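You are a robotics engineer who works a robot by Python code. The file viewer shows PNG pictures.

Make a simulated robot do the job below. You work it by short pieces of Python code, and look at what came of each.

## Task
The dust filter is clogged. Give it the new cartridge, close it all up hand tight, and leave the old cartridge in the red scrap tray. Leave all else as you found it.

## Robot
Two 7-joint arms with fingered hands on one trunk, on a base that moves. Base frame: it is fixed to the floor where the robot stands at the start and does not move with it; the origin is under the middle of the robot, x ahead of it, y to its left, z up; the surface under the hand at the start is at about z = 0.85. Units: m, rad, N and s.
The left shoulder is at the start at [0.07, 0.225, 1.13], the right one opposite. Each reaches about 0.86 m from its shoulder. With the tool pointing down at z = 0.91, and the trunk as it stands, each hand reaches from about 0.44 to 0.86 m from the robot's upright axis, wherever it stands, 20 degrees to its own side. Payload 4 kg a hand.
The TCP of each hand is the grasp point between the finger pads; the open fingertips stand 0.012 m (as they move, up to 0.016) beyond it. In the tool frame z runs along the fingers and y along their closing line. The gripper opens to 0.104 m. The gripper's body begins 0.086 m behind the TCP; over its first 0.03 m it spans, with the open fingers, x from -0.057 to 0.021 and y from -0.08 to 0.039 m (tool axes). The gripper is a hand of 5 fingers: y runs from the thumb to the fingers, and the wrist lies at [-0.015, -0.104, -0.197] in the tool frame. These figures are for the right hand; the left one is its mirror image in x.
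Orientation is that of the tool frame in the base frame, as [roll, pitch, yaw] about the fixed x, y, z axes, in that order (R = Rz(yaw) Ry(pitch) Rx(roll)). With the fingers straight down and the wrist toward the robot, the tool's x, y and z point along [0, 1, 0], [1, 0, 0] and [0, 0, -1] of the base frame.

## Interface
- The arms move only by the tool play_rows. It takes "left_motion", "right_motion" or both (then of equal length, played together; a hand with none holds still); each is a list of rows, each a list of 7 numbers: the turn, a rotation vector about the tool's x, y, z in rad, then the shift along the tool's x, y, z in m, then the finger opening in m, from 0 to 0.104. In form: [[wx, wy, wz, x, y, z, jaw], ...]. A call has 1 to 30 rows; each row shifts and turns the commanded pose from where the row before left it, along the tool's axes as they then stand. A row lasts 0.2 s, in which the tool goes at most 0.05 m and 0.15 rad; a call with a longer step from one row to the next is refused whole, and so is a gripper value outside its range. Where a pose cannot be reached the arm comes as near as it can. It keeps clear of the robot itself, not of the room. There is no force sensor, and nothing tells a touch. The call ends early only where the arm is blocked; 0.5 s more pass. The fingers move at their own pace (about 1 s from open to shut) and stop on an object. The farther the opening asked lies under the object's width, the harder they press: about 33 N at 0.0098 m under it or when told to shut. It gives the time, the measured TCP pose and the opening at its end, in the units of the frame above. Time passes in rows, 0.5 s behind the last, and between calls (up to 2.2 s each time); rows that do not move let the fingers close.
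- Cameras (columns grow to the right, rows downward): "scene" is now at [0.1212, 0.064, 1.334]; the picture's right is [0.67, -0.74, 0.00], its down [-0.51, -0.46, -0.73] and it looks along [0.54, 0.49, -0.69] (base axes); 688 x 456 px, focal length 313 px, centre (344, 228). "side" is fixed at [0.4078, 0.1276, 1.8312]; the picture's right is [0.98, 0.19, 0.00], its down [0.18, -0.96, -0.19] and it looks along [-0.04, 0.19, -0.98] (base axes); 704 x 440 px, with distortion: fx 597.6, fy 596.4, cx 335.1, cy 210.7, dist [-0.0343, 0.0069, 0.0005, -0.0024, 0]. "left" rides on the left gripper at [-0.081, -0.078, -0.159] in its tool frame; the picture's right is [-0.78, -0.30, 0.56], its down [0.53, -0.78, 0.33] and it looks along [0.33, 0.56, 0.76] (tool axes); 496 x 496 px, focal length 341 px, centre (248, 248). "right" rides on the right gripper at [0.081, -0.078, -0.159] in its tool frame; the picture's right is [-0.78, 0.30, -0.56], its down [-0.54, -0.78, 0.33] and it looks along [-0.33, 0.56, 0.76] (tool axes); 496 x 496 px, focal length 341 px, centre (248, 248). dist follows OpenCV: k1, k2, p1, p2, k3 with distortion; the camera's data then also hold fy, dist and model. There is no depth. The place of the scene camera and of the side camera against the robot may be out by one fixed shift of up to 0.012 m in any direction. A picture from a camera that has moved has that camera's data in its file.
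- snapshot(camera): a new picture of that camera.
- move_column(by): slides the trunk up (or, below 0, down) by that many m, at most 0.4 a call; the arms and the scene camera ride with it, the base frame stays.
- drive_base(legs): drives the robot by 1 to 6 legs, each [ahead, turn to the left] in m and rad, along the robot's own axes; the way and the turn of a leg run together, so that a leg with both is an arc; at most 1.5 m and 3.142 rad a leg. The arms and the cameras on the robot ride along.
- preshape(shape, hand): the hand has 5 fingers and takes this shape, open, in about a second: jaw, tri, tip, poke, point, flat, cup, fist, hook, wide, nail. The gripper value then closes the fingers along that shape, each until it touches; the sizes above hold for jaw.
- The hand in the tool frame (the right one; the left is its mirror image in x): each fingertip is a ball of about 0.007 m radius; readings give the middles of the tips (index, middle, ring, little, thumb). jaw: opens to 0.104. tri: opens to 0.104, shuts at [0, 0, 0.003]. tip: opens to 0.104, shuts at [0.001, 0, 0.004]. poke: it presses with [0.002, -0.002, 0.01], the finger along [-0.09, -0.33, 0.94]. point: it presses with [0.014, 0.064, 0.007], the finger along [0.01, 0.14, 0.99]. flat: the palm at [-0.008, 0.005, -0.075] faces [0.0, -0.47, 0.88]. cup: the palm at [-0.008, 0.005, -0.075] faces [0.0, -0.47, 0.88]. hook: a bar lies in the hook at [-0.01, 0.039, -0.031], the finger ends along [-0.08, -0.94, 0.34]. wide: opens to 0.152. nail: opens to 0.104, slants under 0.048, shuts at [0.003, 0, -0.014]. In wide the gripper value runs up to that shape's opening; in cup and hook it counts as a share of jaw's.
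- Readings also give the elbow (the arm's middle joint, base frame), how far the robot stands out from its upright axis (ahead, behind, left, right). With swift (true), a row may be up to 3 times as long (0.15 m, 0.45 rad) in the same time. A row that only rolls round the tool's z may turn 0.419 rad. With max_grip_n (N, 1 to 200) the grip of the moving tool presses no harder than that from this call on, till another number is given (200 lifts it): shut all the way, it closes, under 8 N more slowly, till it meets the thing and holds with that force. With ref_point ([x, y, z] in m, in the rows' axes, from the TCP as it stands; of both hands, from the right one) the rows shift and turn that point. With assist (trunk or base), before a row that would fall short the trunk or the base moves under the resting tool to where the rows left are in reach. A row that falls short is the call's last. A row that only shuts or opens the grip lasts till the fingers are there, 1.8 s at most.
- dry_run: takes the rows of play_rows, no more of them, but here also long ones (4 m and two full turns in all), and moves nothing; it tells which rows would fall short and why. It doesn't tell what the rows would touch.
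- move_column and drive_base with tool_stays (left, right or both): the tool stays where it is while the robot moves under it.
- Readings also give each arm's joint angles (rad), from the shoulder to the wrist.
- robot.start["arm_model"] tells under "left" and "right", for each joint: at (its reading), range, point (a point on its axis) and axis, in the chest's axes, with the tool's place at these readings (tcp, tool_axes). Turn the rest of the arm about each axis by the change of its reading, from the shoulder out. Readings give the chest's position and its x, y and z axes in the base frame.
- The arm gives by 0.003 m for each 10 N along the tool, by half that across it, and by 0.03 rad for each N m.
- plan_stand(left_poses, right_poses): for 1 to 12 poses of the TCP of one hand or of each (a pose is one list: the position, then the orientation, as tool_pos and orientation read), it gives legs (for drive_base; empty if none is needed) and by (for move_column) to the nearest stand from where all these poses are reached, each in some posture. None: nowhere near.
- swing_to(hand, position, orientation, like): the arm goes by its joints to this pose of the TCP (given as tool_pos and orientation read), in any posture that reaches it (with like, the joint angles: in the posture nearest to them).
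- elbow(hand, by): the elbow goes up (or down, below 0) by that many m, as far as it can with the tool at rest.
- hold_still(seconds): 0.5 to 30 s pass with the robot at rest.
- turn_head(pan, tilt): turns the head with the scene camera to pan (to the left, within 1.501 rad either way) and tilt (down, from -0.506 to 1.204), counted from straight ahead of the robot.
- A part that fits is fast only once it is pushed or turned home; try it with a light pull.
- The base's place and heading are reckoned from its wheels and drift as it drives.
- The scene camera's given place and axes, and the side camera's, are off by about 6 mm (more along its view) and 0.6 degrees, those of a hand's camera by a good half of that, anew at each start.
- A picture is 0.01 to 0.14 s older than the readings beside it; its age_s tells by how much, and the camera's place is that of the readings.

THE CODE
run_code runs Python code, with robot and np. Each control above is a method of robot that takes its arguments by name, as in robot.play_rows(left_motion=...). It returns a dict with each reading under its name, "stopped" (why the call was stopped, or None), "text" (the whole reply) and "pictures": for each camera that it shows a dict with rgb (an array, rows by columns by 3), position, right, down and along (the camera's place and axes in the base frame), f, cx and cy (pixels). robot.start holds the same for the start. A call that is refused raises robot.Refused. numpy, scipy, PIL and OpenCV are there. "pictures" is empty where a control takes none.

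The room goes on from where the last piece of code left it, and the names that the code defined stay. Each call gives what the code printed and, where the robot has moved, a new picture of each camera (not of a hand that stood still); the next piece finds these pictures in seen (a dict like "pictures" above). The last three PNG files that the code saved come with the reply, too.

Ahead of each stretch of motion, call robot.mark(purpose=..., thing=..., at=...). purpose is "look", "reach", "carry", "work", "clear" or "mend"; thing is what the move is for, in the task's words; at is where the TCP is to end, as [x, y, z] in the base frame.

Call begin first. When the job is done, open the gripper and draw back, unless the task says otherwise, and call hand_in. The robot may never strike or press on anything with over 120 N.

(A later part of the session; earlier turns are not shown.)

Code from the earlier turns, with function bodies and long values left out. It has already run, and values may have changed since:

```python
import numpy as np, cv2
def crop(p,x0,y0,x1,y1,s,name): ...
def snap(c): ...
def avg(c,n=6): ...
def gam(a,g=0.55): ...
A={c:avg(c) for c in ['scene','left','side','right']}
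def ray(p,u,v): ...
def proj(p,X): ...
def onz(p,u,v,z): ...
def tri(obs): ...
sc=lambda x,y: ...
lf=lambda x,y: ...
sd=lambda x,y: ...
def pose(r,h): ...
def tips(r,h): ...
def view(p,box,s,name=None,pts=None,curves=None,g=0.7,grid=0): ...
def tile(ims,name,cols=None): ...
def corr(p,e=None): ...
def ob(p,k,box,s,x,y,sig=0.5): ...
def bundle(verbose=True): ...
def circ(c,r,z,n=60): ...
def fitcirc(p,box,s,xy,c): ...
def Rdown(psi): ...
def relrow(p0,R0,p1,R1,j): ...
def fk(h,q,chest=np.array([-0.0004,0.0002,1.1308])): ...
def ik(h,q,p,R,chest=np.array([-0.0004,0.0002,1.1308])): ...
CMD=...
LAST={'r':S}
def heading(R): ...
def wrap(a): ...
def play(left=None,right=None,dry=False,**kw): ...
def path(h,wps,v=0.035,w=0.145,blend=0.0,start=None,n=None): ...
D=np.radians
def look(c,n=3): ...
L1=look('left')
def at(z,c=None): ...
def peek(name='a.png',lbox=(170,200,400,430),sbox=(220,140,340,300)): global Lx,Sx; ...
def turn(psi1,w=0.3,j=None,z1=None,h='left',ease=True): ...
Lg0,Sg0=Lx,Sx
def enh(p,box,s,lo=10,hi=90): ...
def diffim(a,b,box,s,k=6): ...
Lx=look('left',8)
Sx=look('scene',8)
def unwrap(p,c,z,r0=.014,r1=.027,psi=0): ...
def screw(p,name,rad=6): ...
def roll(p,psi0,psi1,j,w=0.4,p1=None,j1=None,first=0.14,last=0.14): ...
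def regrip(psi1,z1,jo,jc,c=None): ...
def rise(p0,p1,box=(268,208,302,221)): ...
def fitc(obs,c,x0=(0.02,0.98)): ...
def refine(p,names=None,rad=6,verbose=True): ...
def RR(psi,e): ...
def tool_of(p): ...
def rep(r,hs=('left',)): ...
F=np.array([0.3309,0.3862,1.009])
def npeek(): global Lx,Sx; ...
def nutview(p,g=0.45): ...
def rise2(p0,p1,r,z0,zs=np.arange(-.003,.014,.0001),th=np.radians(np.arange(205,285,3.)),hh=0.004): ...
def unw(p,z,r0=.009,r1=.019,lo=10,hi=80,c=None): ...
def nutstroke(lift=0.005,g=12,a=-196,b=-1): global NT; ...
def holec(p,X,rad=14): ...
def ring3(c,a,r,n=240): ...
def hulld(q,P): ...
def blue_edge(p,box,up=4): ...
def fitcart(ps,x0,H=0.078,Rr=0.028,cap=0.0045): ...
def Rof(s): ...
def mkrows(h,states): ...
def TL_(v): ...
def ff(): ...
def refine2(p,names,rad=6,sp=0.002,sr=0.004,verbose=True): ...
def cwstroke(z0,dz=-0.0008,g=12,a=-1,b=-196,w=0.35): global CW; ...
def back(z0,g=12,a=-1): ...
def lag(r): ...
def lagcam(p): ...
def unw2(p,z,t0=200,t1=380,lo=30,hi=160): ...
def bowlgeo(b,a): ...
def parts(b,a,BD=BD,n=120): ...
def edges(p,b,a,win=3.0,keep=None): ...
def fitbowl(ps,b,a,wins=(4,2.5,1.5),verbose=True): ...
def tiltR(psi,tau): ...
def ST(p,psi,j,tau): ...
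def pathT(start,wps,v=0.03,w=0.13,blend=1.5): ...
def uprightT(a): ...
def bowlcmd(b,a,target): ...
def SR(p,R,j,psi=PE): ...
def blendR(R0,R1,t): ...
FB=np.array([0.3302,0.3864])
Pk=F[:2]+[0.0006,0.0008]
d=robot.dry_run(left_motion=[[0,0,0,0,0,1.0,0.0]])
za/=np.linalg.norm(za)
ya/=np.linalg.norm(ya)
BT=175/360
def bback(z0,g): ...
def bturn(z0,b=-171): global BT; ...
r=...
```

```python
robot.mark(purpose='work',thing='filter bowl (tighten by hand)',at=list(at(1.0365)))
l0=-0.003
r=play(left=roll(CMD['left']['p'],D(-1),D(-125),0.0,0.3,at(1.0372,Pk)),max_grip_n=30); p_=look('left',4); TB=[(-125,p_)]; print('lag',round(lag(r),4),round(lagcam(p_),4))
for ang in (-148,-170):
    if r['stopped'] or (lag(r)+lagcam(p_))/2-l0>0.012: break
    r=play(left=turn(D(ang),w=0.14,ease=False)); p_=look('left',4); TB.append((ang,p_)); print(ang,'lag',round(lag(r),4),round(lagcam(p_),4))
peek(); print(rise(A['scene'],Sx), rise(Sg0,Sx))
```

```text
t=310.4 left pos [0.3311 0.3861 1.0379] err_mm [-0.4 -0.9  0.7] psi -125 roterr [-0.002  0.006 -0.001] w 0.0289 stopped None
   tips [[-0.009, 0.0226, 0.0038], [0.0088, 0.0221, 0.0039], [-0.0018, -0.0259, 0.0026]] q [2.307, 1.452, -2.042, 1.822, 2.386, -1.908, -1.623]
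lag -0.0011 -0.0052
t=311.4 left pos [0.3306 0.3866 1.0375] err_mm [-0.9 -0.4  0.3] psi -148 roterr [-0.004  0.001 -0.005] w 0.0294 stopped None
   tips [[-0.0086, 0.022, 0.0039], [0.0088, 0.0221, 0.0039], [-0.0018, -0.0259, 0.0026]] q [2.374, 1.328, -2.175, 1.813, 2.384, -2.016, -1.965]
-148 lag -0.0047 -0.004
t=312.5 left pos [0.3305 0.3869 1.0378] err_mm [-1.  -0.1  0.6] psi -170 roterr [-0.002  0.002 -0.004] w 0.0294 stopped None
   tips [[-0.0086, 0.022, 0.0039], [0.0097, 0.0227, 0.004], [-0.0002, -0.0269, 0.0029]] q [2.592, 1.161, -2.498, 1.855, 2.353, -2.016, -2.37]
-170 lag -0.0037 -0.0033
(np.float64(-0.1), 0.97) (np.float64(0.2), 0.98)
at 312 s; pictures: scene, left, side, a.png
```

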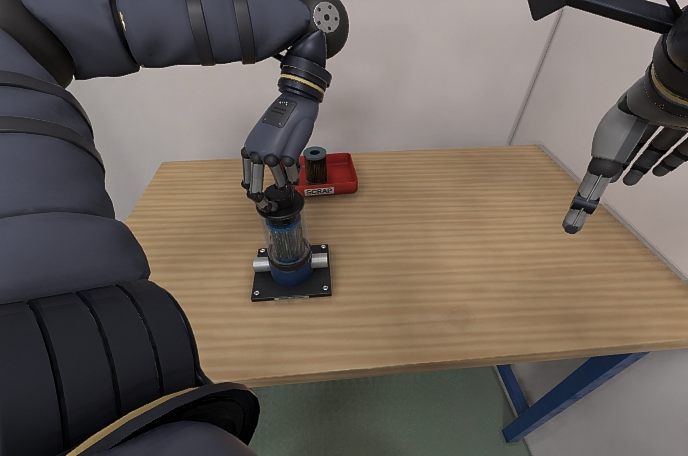

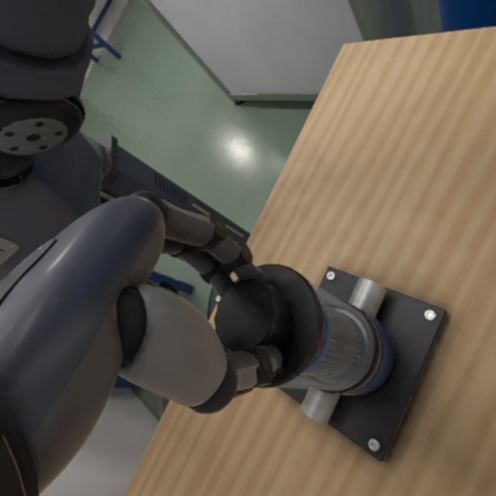

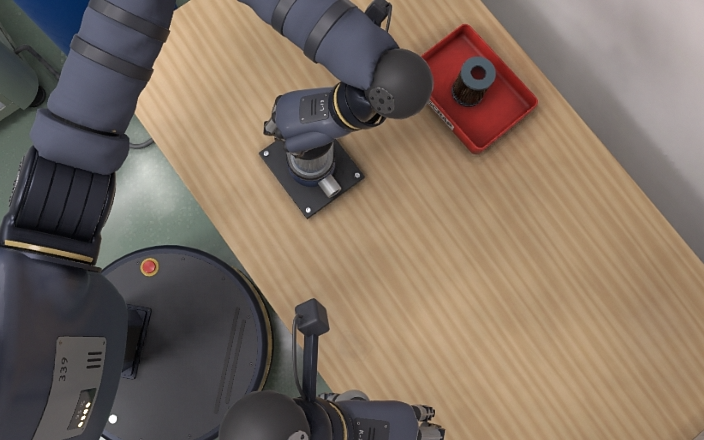

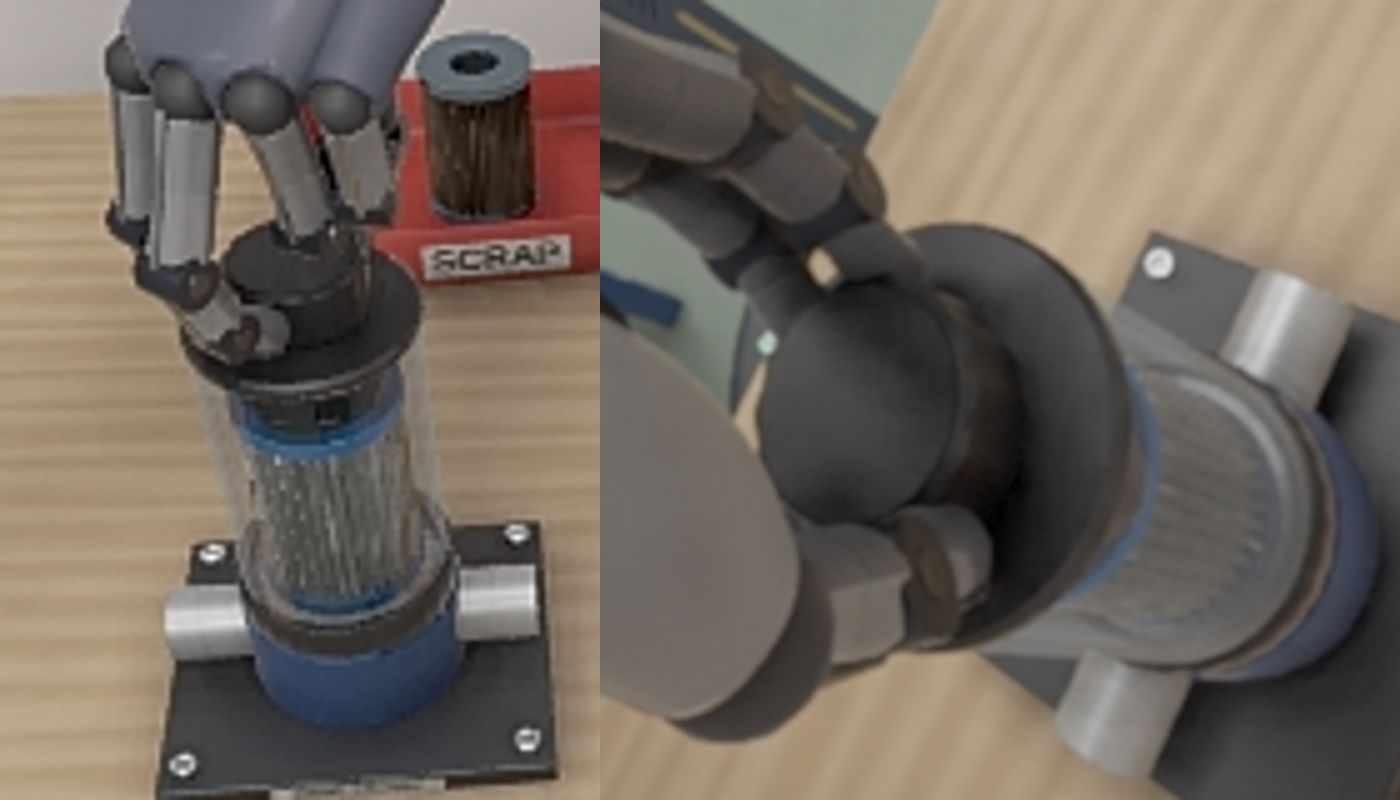

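```python
r=play(left=regrip(D(-45),1.0368,0.056,0.0,Pk),max_grip_n=33); p_=look('left',4); TC=[(-45,p_)]; print('base',round(lag(r),4),round(lagcam(p_),4))
l0=(l0+(lag(r)+lagcam(p_))/2)/2
for ang in (-60,-72,-82,-92,-102,-112):
    r=play(left=turn(D(ang),w=0.09,ease=False)); p_=look('left',4); TC.append((ang,p_)); dl=(lag(r)+lagcam(p_))/2-l0; print(ang,'lag over base',round(dl,4))
    if r['stopped'] or dl>0.014 or r['left_fingertips'][4][0]<-0.008: break
peek(); print(rise(A['scene'],Sx), rise(Sg0,Sx))
tile([unwrap(p_,F,1.040) for p_ in [A['left']]+[q_ for a_,q_ in TC]],'b.png',1)
```

```text
t=316.7 left pos [0.3319 0.3864 1.0365] err_mm [ 0.4 -0.6 -0.3] psi -45 roterr [-0.004 -0.004 -0.002] w 0.0337 stopped None
   tips [[-0.0078, 0.0226, 0.0036], [0.0097, 0.0227, 0.004], [-0.0002, -0.0269, 0.0029]] q [2.527, 1.892, -1.939, 2.18, 1.918, -1.571, -0.333]
base -0.0024 -0.0017
t=317.8 left pos [0.3307 0.3867 1.0367] err_mm [-0.8 -0.3 -0.1] psi -60 roterr [-0.002 -0.001 -0.002] w 0.0288 stopped None
   tips [[-0.009, 0.022, 0.0035], [0.0094, 0.0217, 0.0041], [-0.0002, -0.0264, 0.0031]] q [2.506, 1.827, -1.976, 2.093, 2.049, -1.599, -0.595]
-60 lag over base 0.0021
t=318.8 left pos [0.3315 0.3853 1.0366] err_mm [-0.  -1.7 -0.2] psi -72 roterr [0.005 0.    0.004] w 0.0279 stopped None
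   tips [[-0.009, 0.022, 0.0035], [0.0109, 0.021, 0.0042], [-0.0032, -0.0256, 0.0029]] q [2.485, 1.768, -2.007, 2.023, 2.142, -1.635, -0.798]
-72 lag over base 0.0059
t=319.6 left pos [0.3313 0.3852 1.0365] err_mm [-0.2 -1.8 -0.3] psi -82 roterr [0.004 0.002 0.006] w 0.0275 stopped None
   tips [[-0.009, 0.022, 0.0035], [0.0099, 0.0223, 0.0036], [-0.0032, -0.0256, 0.0029]] q [2.463, 1.712, -2.028, 1.974, 2.211, -1.674, -0.96]
-82 lag over base 0.0091
t=320.3 left pos [0.3316 0.3851 1.0365] err_mm [ 0.1 -1.9 -0.3] psi -92 roterr [0.004 0.001 0.007] w 0.0274 stopped None
   tips [[-0.009, 0.022, 0.0035], [0.0087, 0.0226, 0.0043], [-0.0032, -0.0256, 0.0029]] q [2.435, 1.651, -2.047, 1.929, 2.271, -1.717, -1.122]
-92 lag over base 0.0086
t=321.0 left pos [0.3321 0.3846 1.0362] err_mm [ 0.6 -2.4 -0.6] psi -102 roterr [ 0.005 -0.001  0.012] w 0.0274 stopped None
   tips [[-0.009, 0.022, 0.0035], [0.0104, 0.0219, 0.0027], [-0.0061, -0.0263, 0.0032]] q [2.405, 1.593, -2.058, 1.892, 2.316, -1.765, -1.274]
-102 lag over base 0.0141
(np.float64(-0.3), 0.95) (np.float64(-0.0), 0.96)
at 321 s; pictures: scene, left, side, a.png, b.png
```

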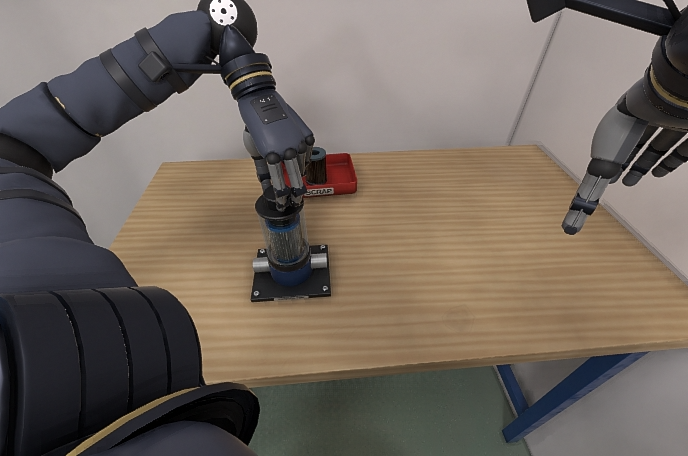

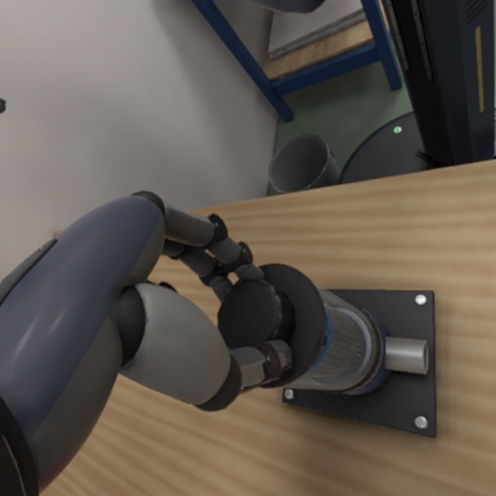

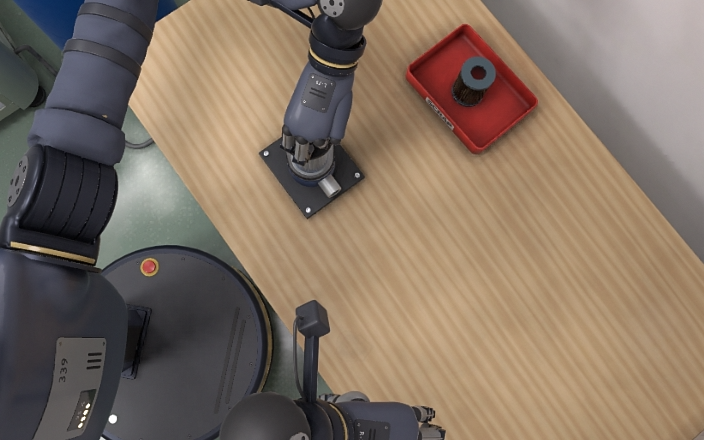

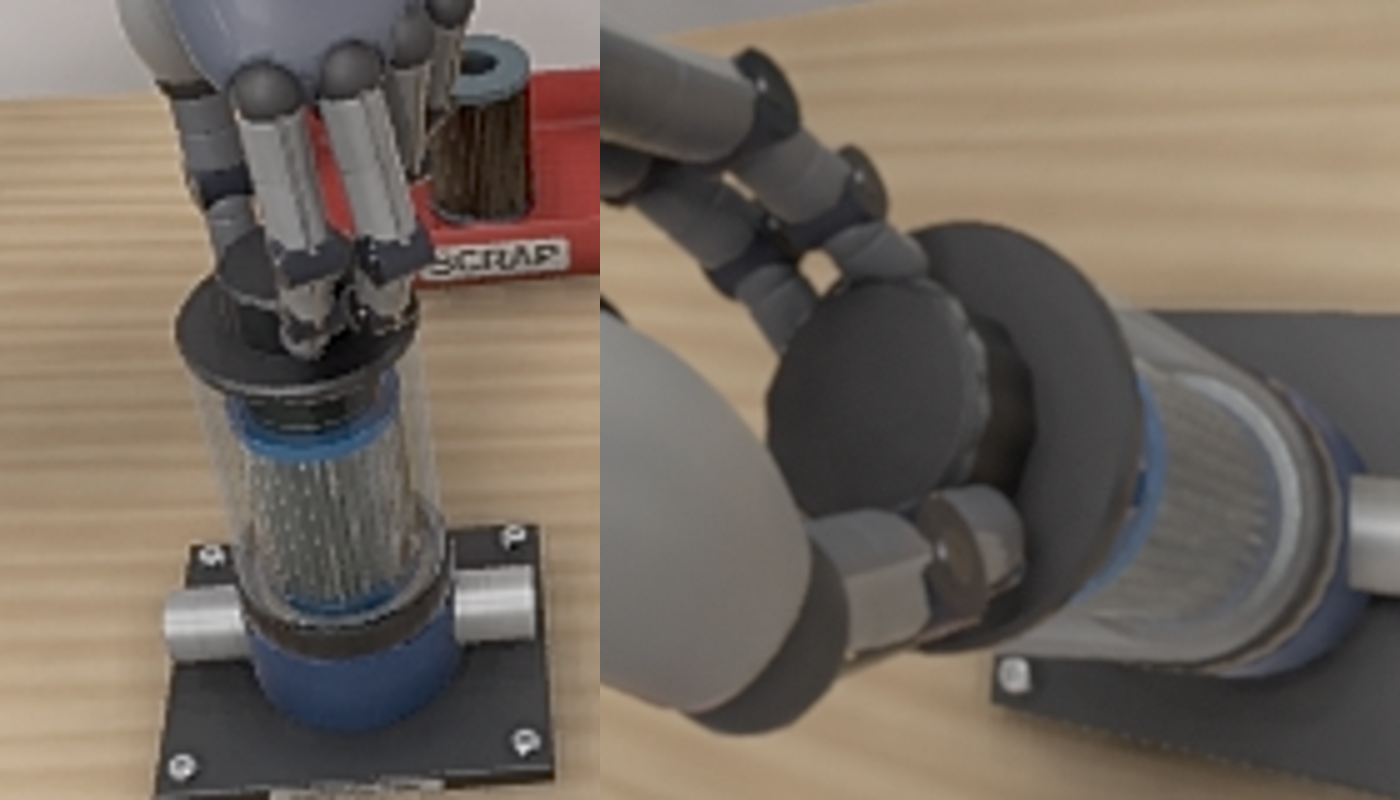

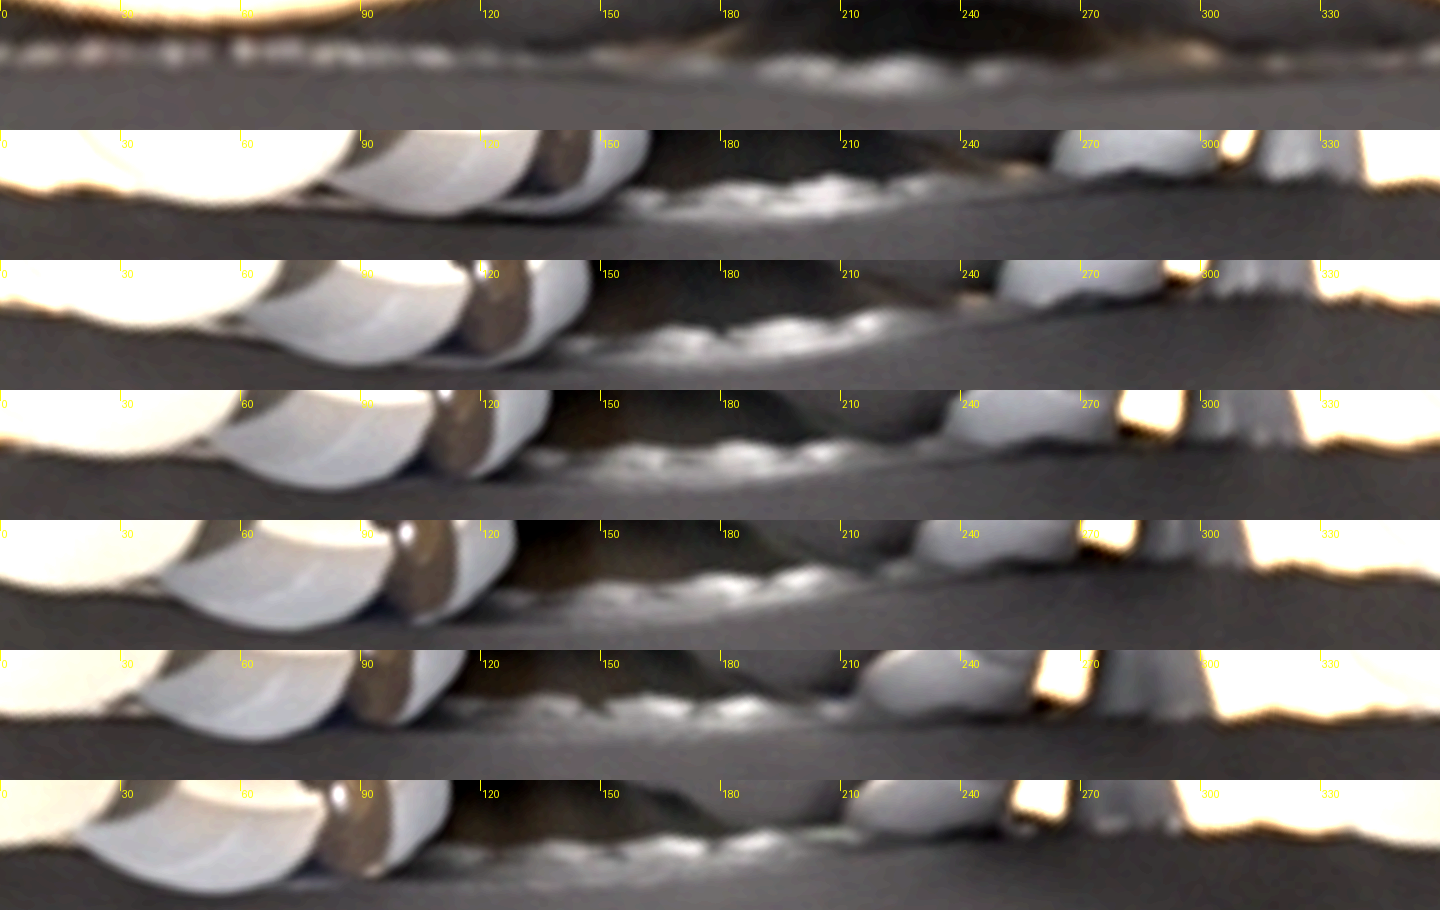

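```python
for ang in (-112,-122,-132,-142):
    r=play(left=turn(D(ang),w=0.09,ease=False)); p_=look('left',4); TC.append((ang,p_)); dl=(lag(r)+lagcam(p_))/2-l0; print(ang,'lag over base',round(dl,4))
    if r['stopped'] or dl>0.024 or r['left_fingertips'][4][0]<-0.009 or r['left_gripper_width']<0.02: break
peek(); print(rise(A['scene'],Sx), rise(Sg0,Sx))
tile([enh(q_,(205,265,305,365),5,10,110) for a_,q_ in TC[3:]],'b.png',3)
tile([unwrap(p_,F,1.040) for p_ in [L1]+[q_ for a_,q_ in TC[3:]]],'c.png',1)
```

```text
t=321.9 left pos [0.3333 0.384  1.0361] err_mm [ 1.8 -3.  -0.7] psi -112 roterr [ 0.001 -0.001  0.026] w 0.0271 stopped None
   tips [[-0.009, 0.022, 0.0035], [0.0114, 0.0204, 0.003], [-0.0109, -0.025, 0.0027]] q [2.37, 1.536, -2.063, 1.859, 2.353, -1.815, -1.417]
-112 lag over base 0.0278
(np.float64(-0.4), 0.95) (np.float64(-0.0), 0.96)
at 322 s; pictures: scene, left, side, a.png, b.png, c.png
```

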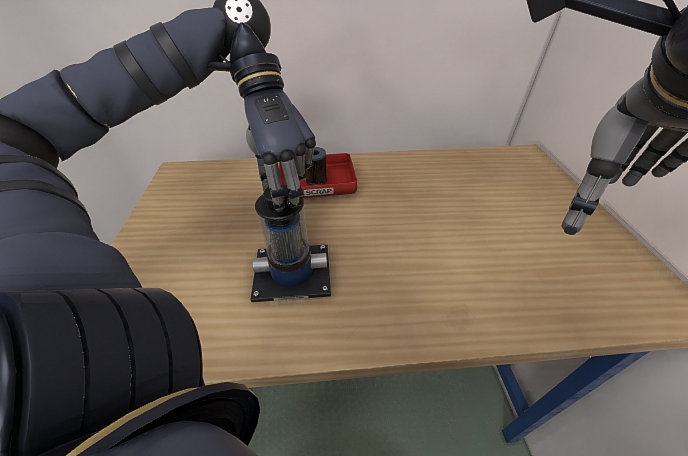

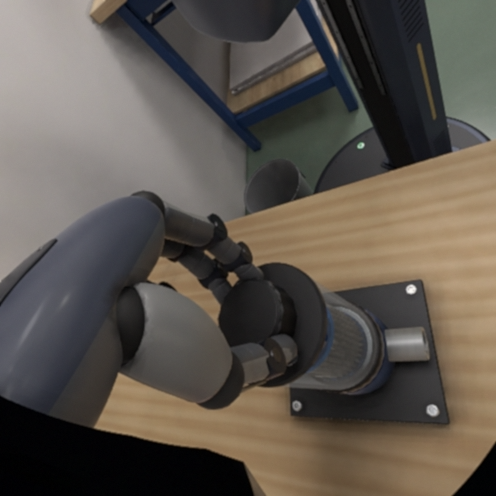

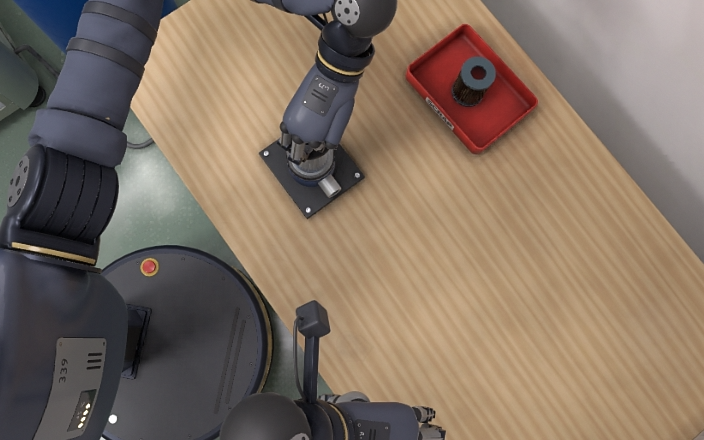

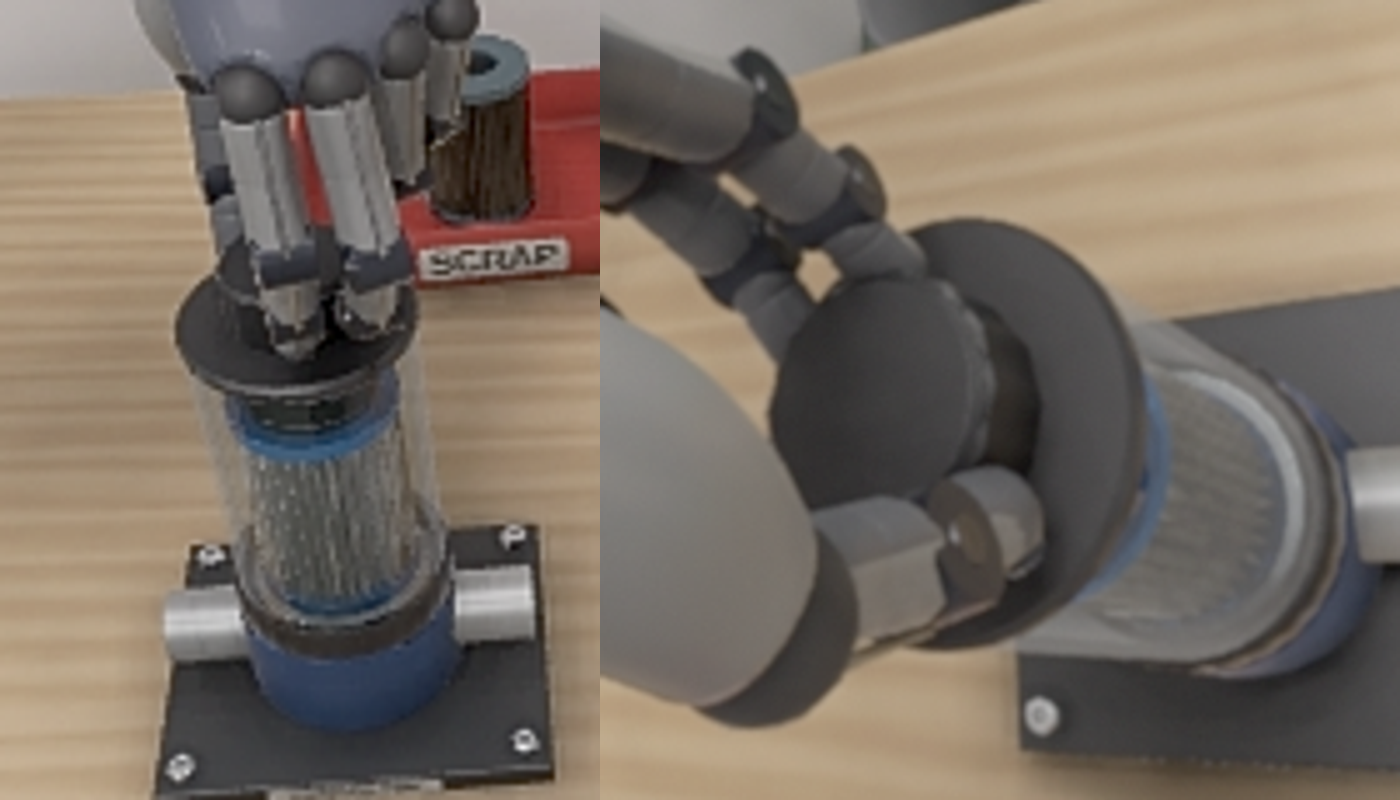

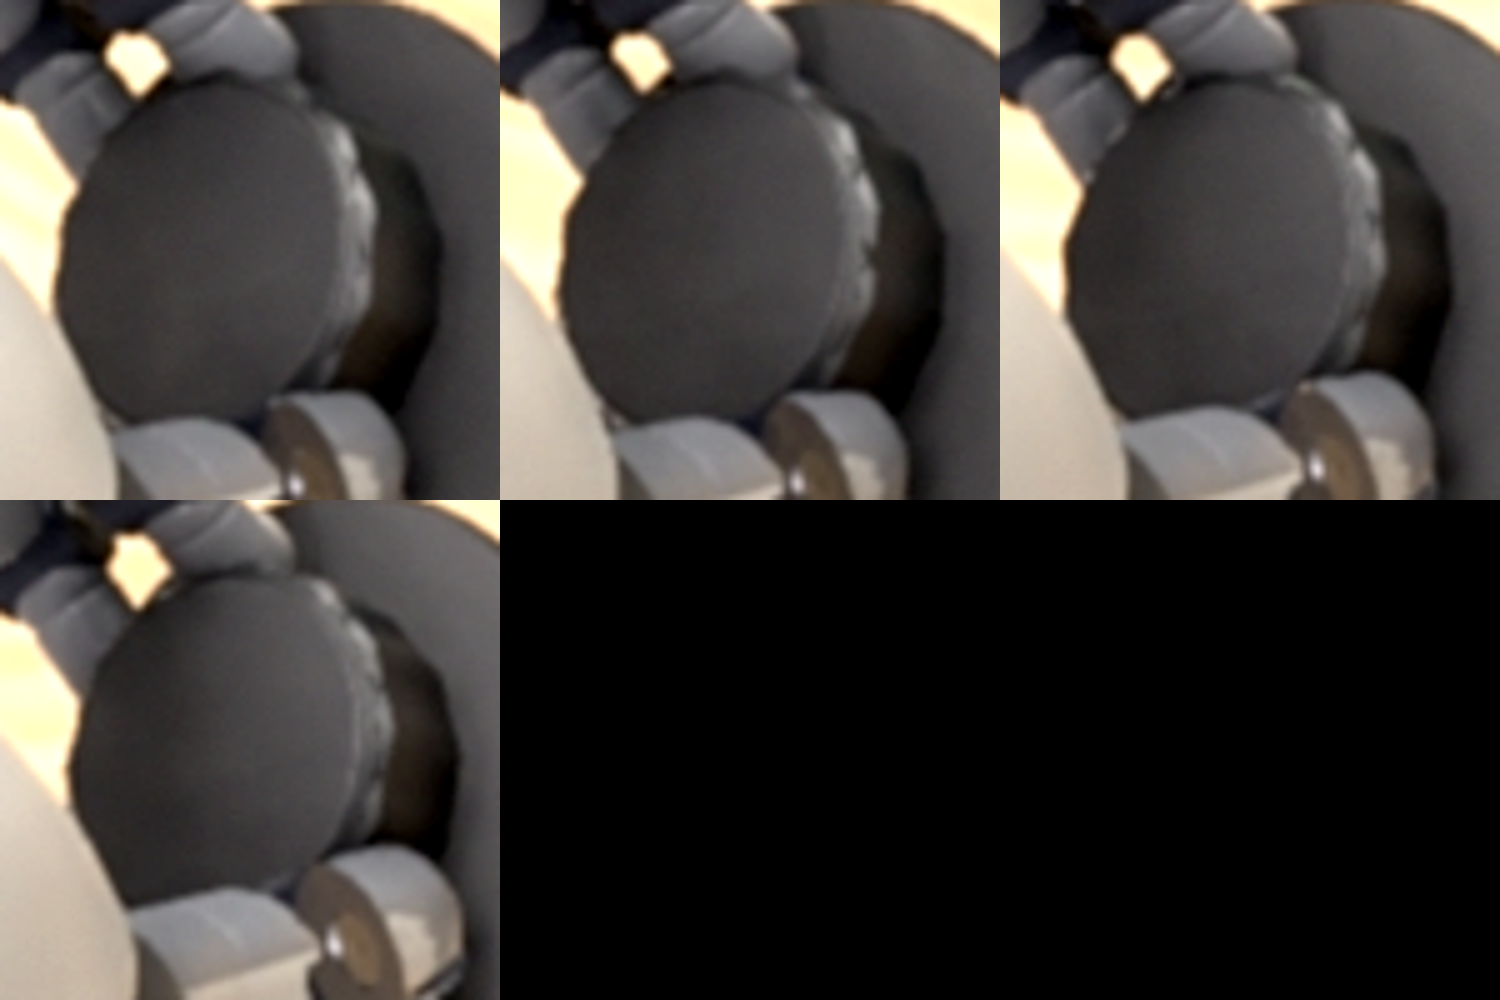

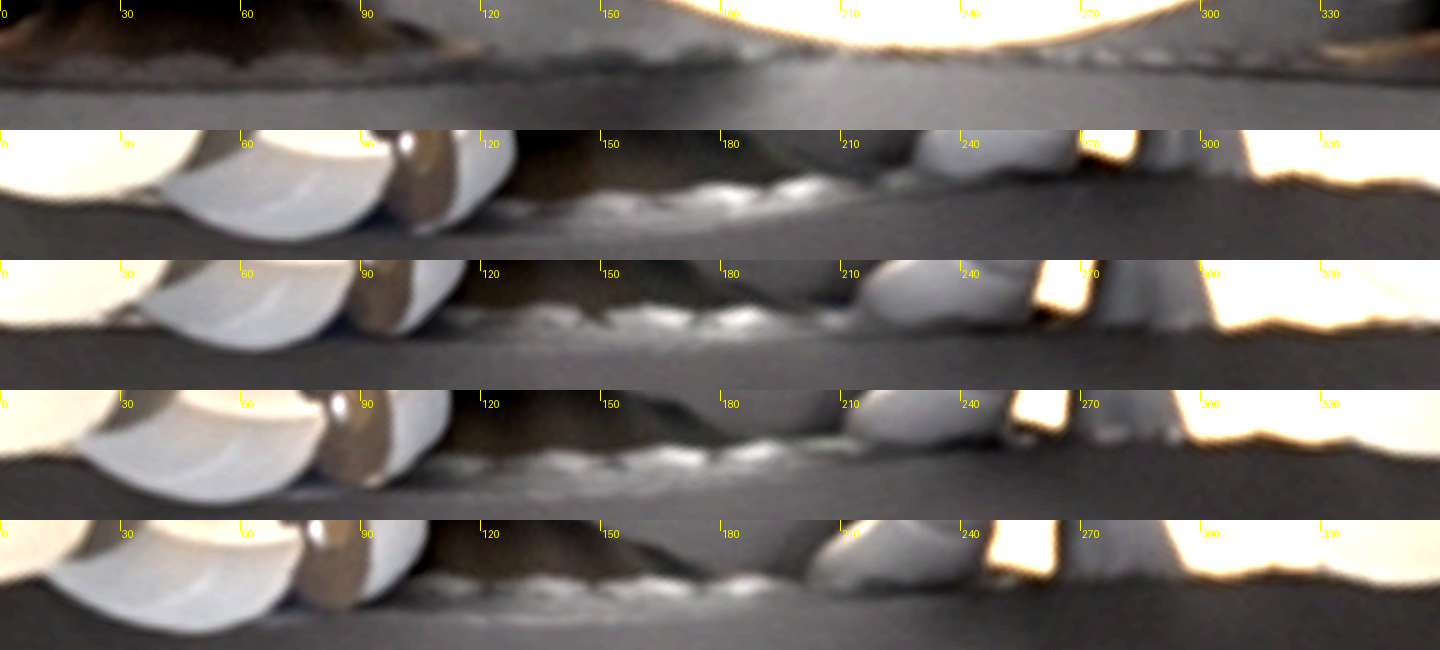

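```python
END=np.array([0.27,0.47,1.18])
robot.mark(purpose='clear',thing='filter bowl',at=list(END))
c=CMD['left']
st=[(c['p'],c['psi'],0.062)]
st+=path('left',[(at(1.085,Pk),D(-104),0.09),(END,D(-70),0.104)],v=0.028,blend=1.6,start=st[-1])
r=play(left=st)
Sf=look('scene',5); Df=look('side',5)
print('bowl height against the start, mm',rise(A['scene'],Sf)); fitbowl([corr(Sf),corr(Df)],at(0.903,FB),[0,0,1],wins=(2,1.5,1.5))
tile([view(corr(A['scene']),(235,140,370,310),5.5,g=0.7),view(corr(Sf),(235,140,370,310),5.5,g=0.7)],'a.png')
tile([view(A['side'],(240,10,550,230),2.6,g=0.8),view(Df,(240,10,550,230),2.6,g=0.8)],'b.png')
```

```text
t=325.9 left pos [0.2694 0.4667 1.1798] err_mm [-0.6 -3.3 -0.2] psi -70 roterr [-0.007  0.002 -0.005] w 0.0985 stopped None
   tips [[-0.0085, 0.0581, 0.0032], [0.0077, 0.0586, 0.0037], [-0.0002, -0.0592, 0.0016]] q [1.468, 1.714, -0.66, 1.669, 2.37, -2.011, -0.801]
bowl height against the start, mm (np.float64(-0.0), 0.99)
bowl [0.3299 0.3859 0.9031] [0.0064 0.0047 1.    ] n [60, 52] med 0.25
at 326 s; pictures: scene, left, side, a.png, b.png
```

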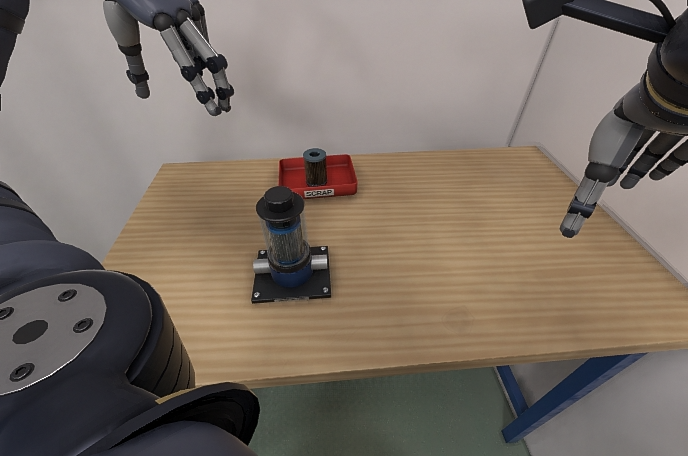

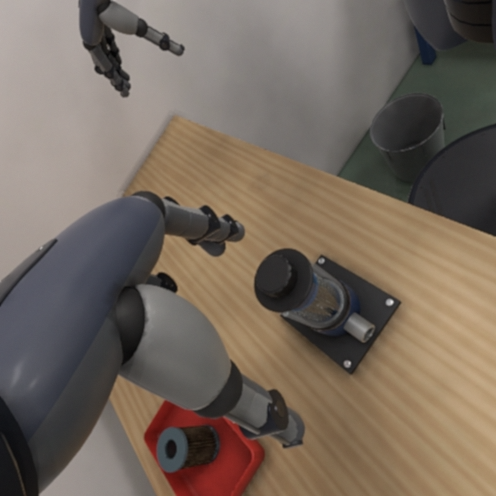

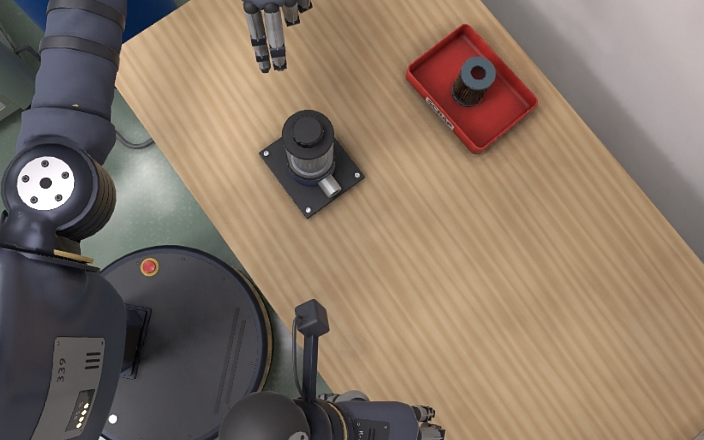

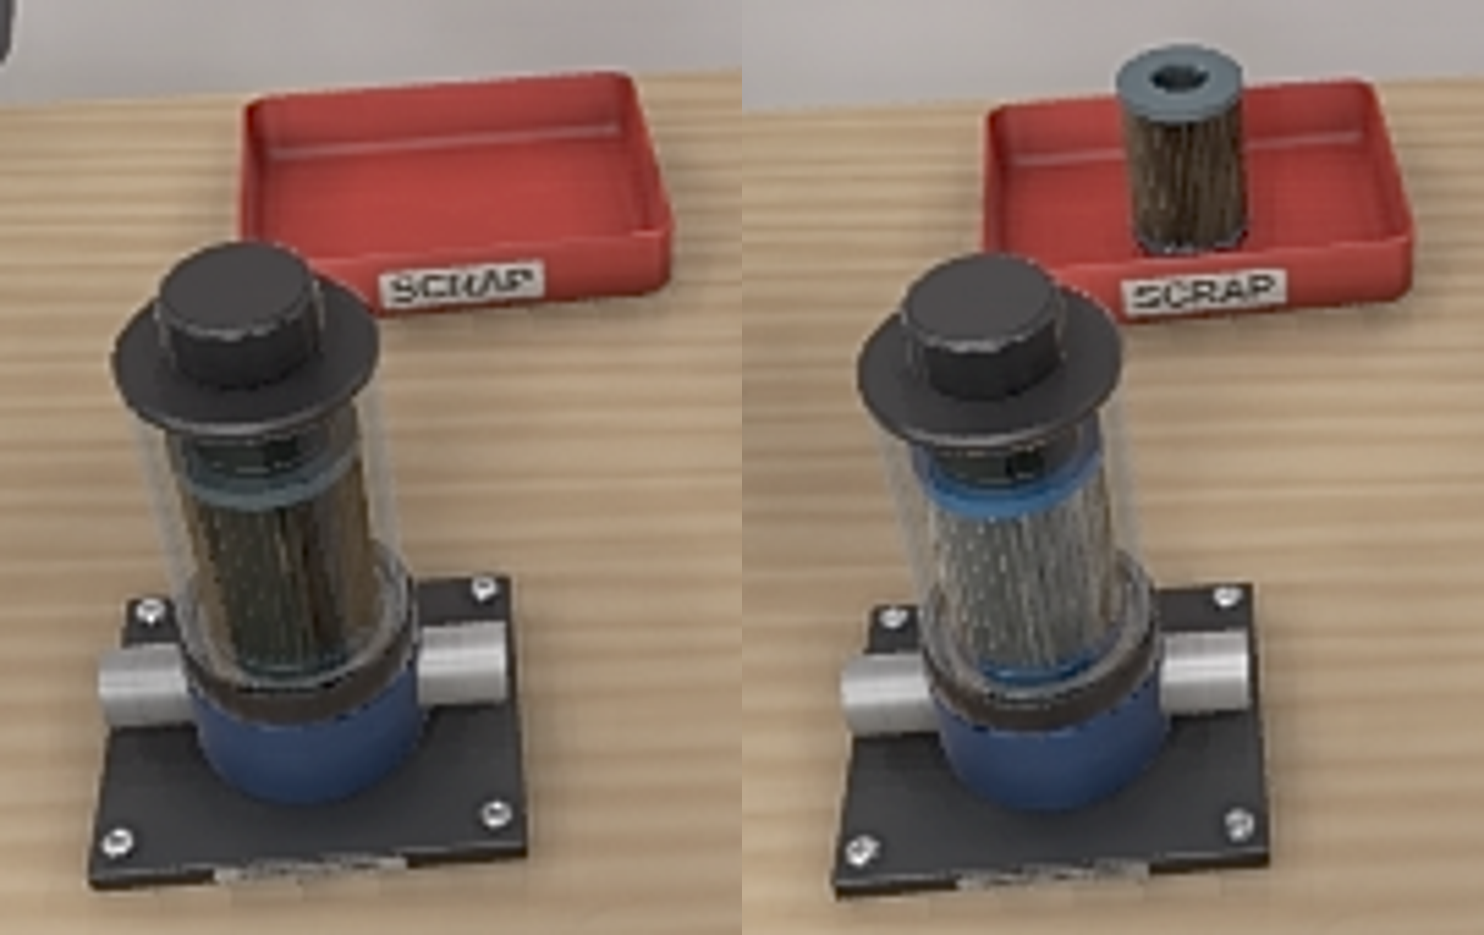

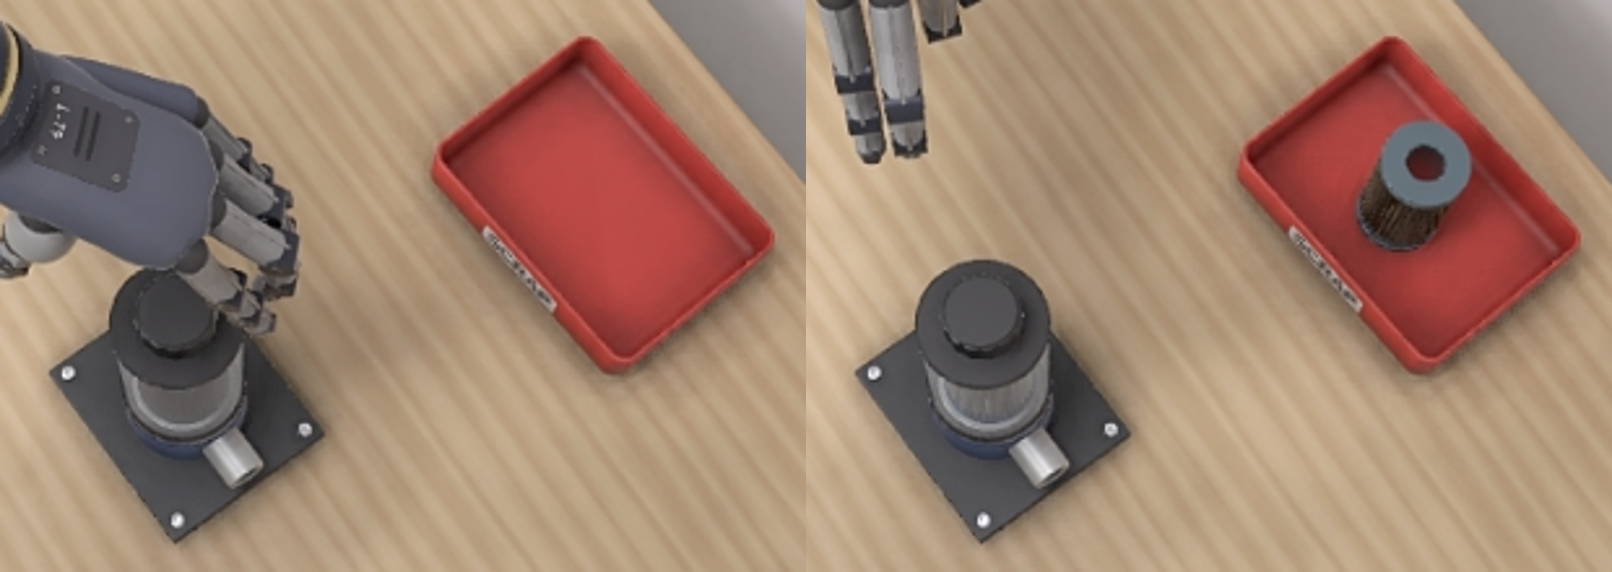

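Request:
hand_in()

```text
Handed in.
```

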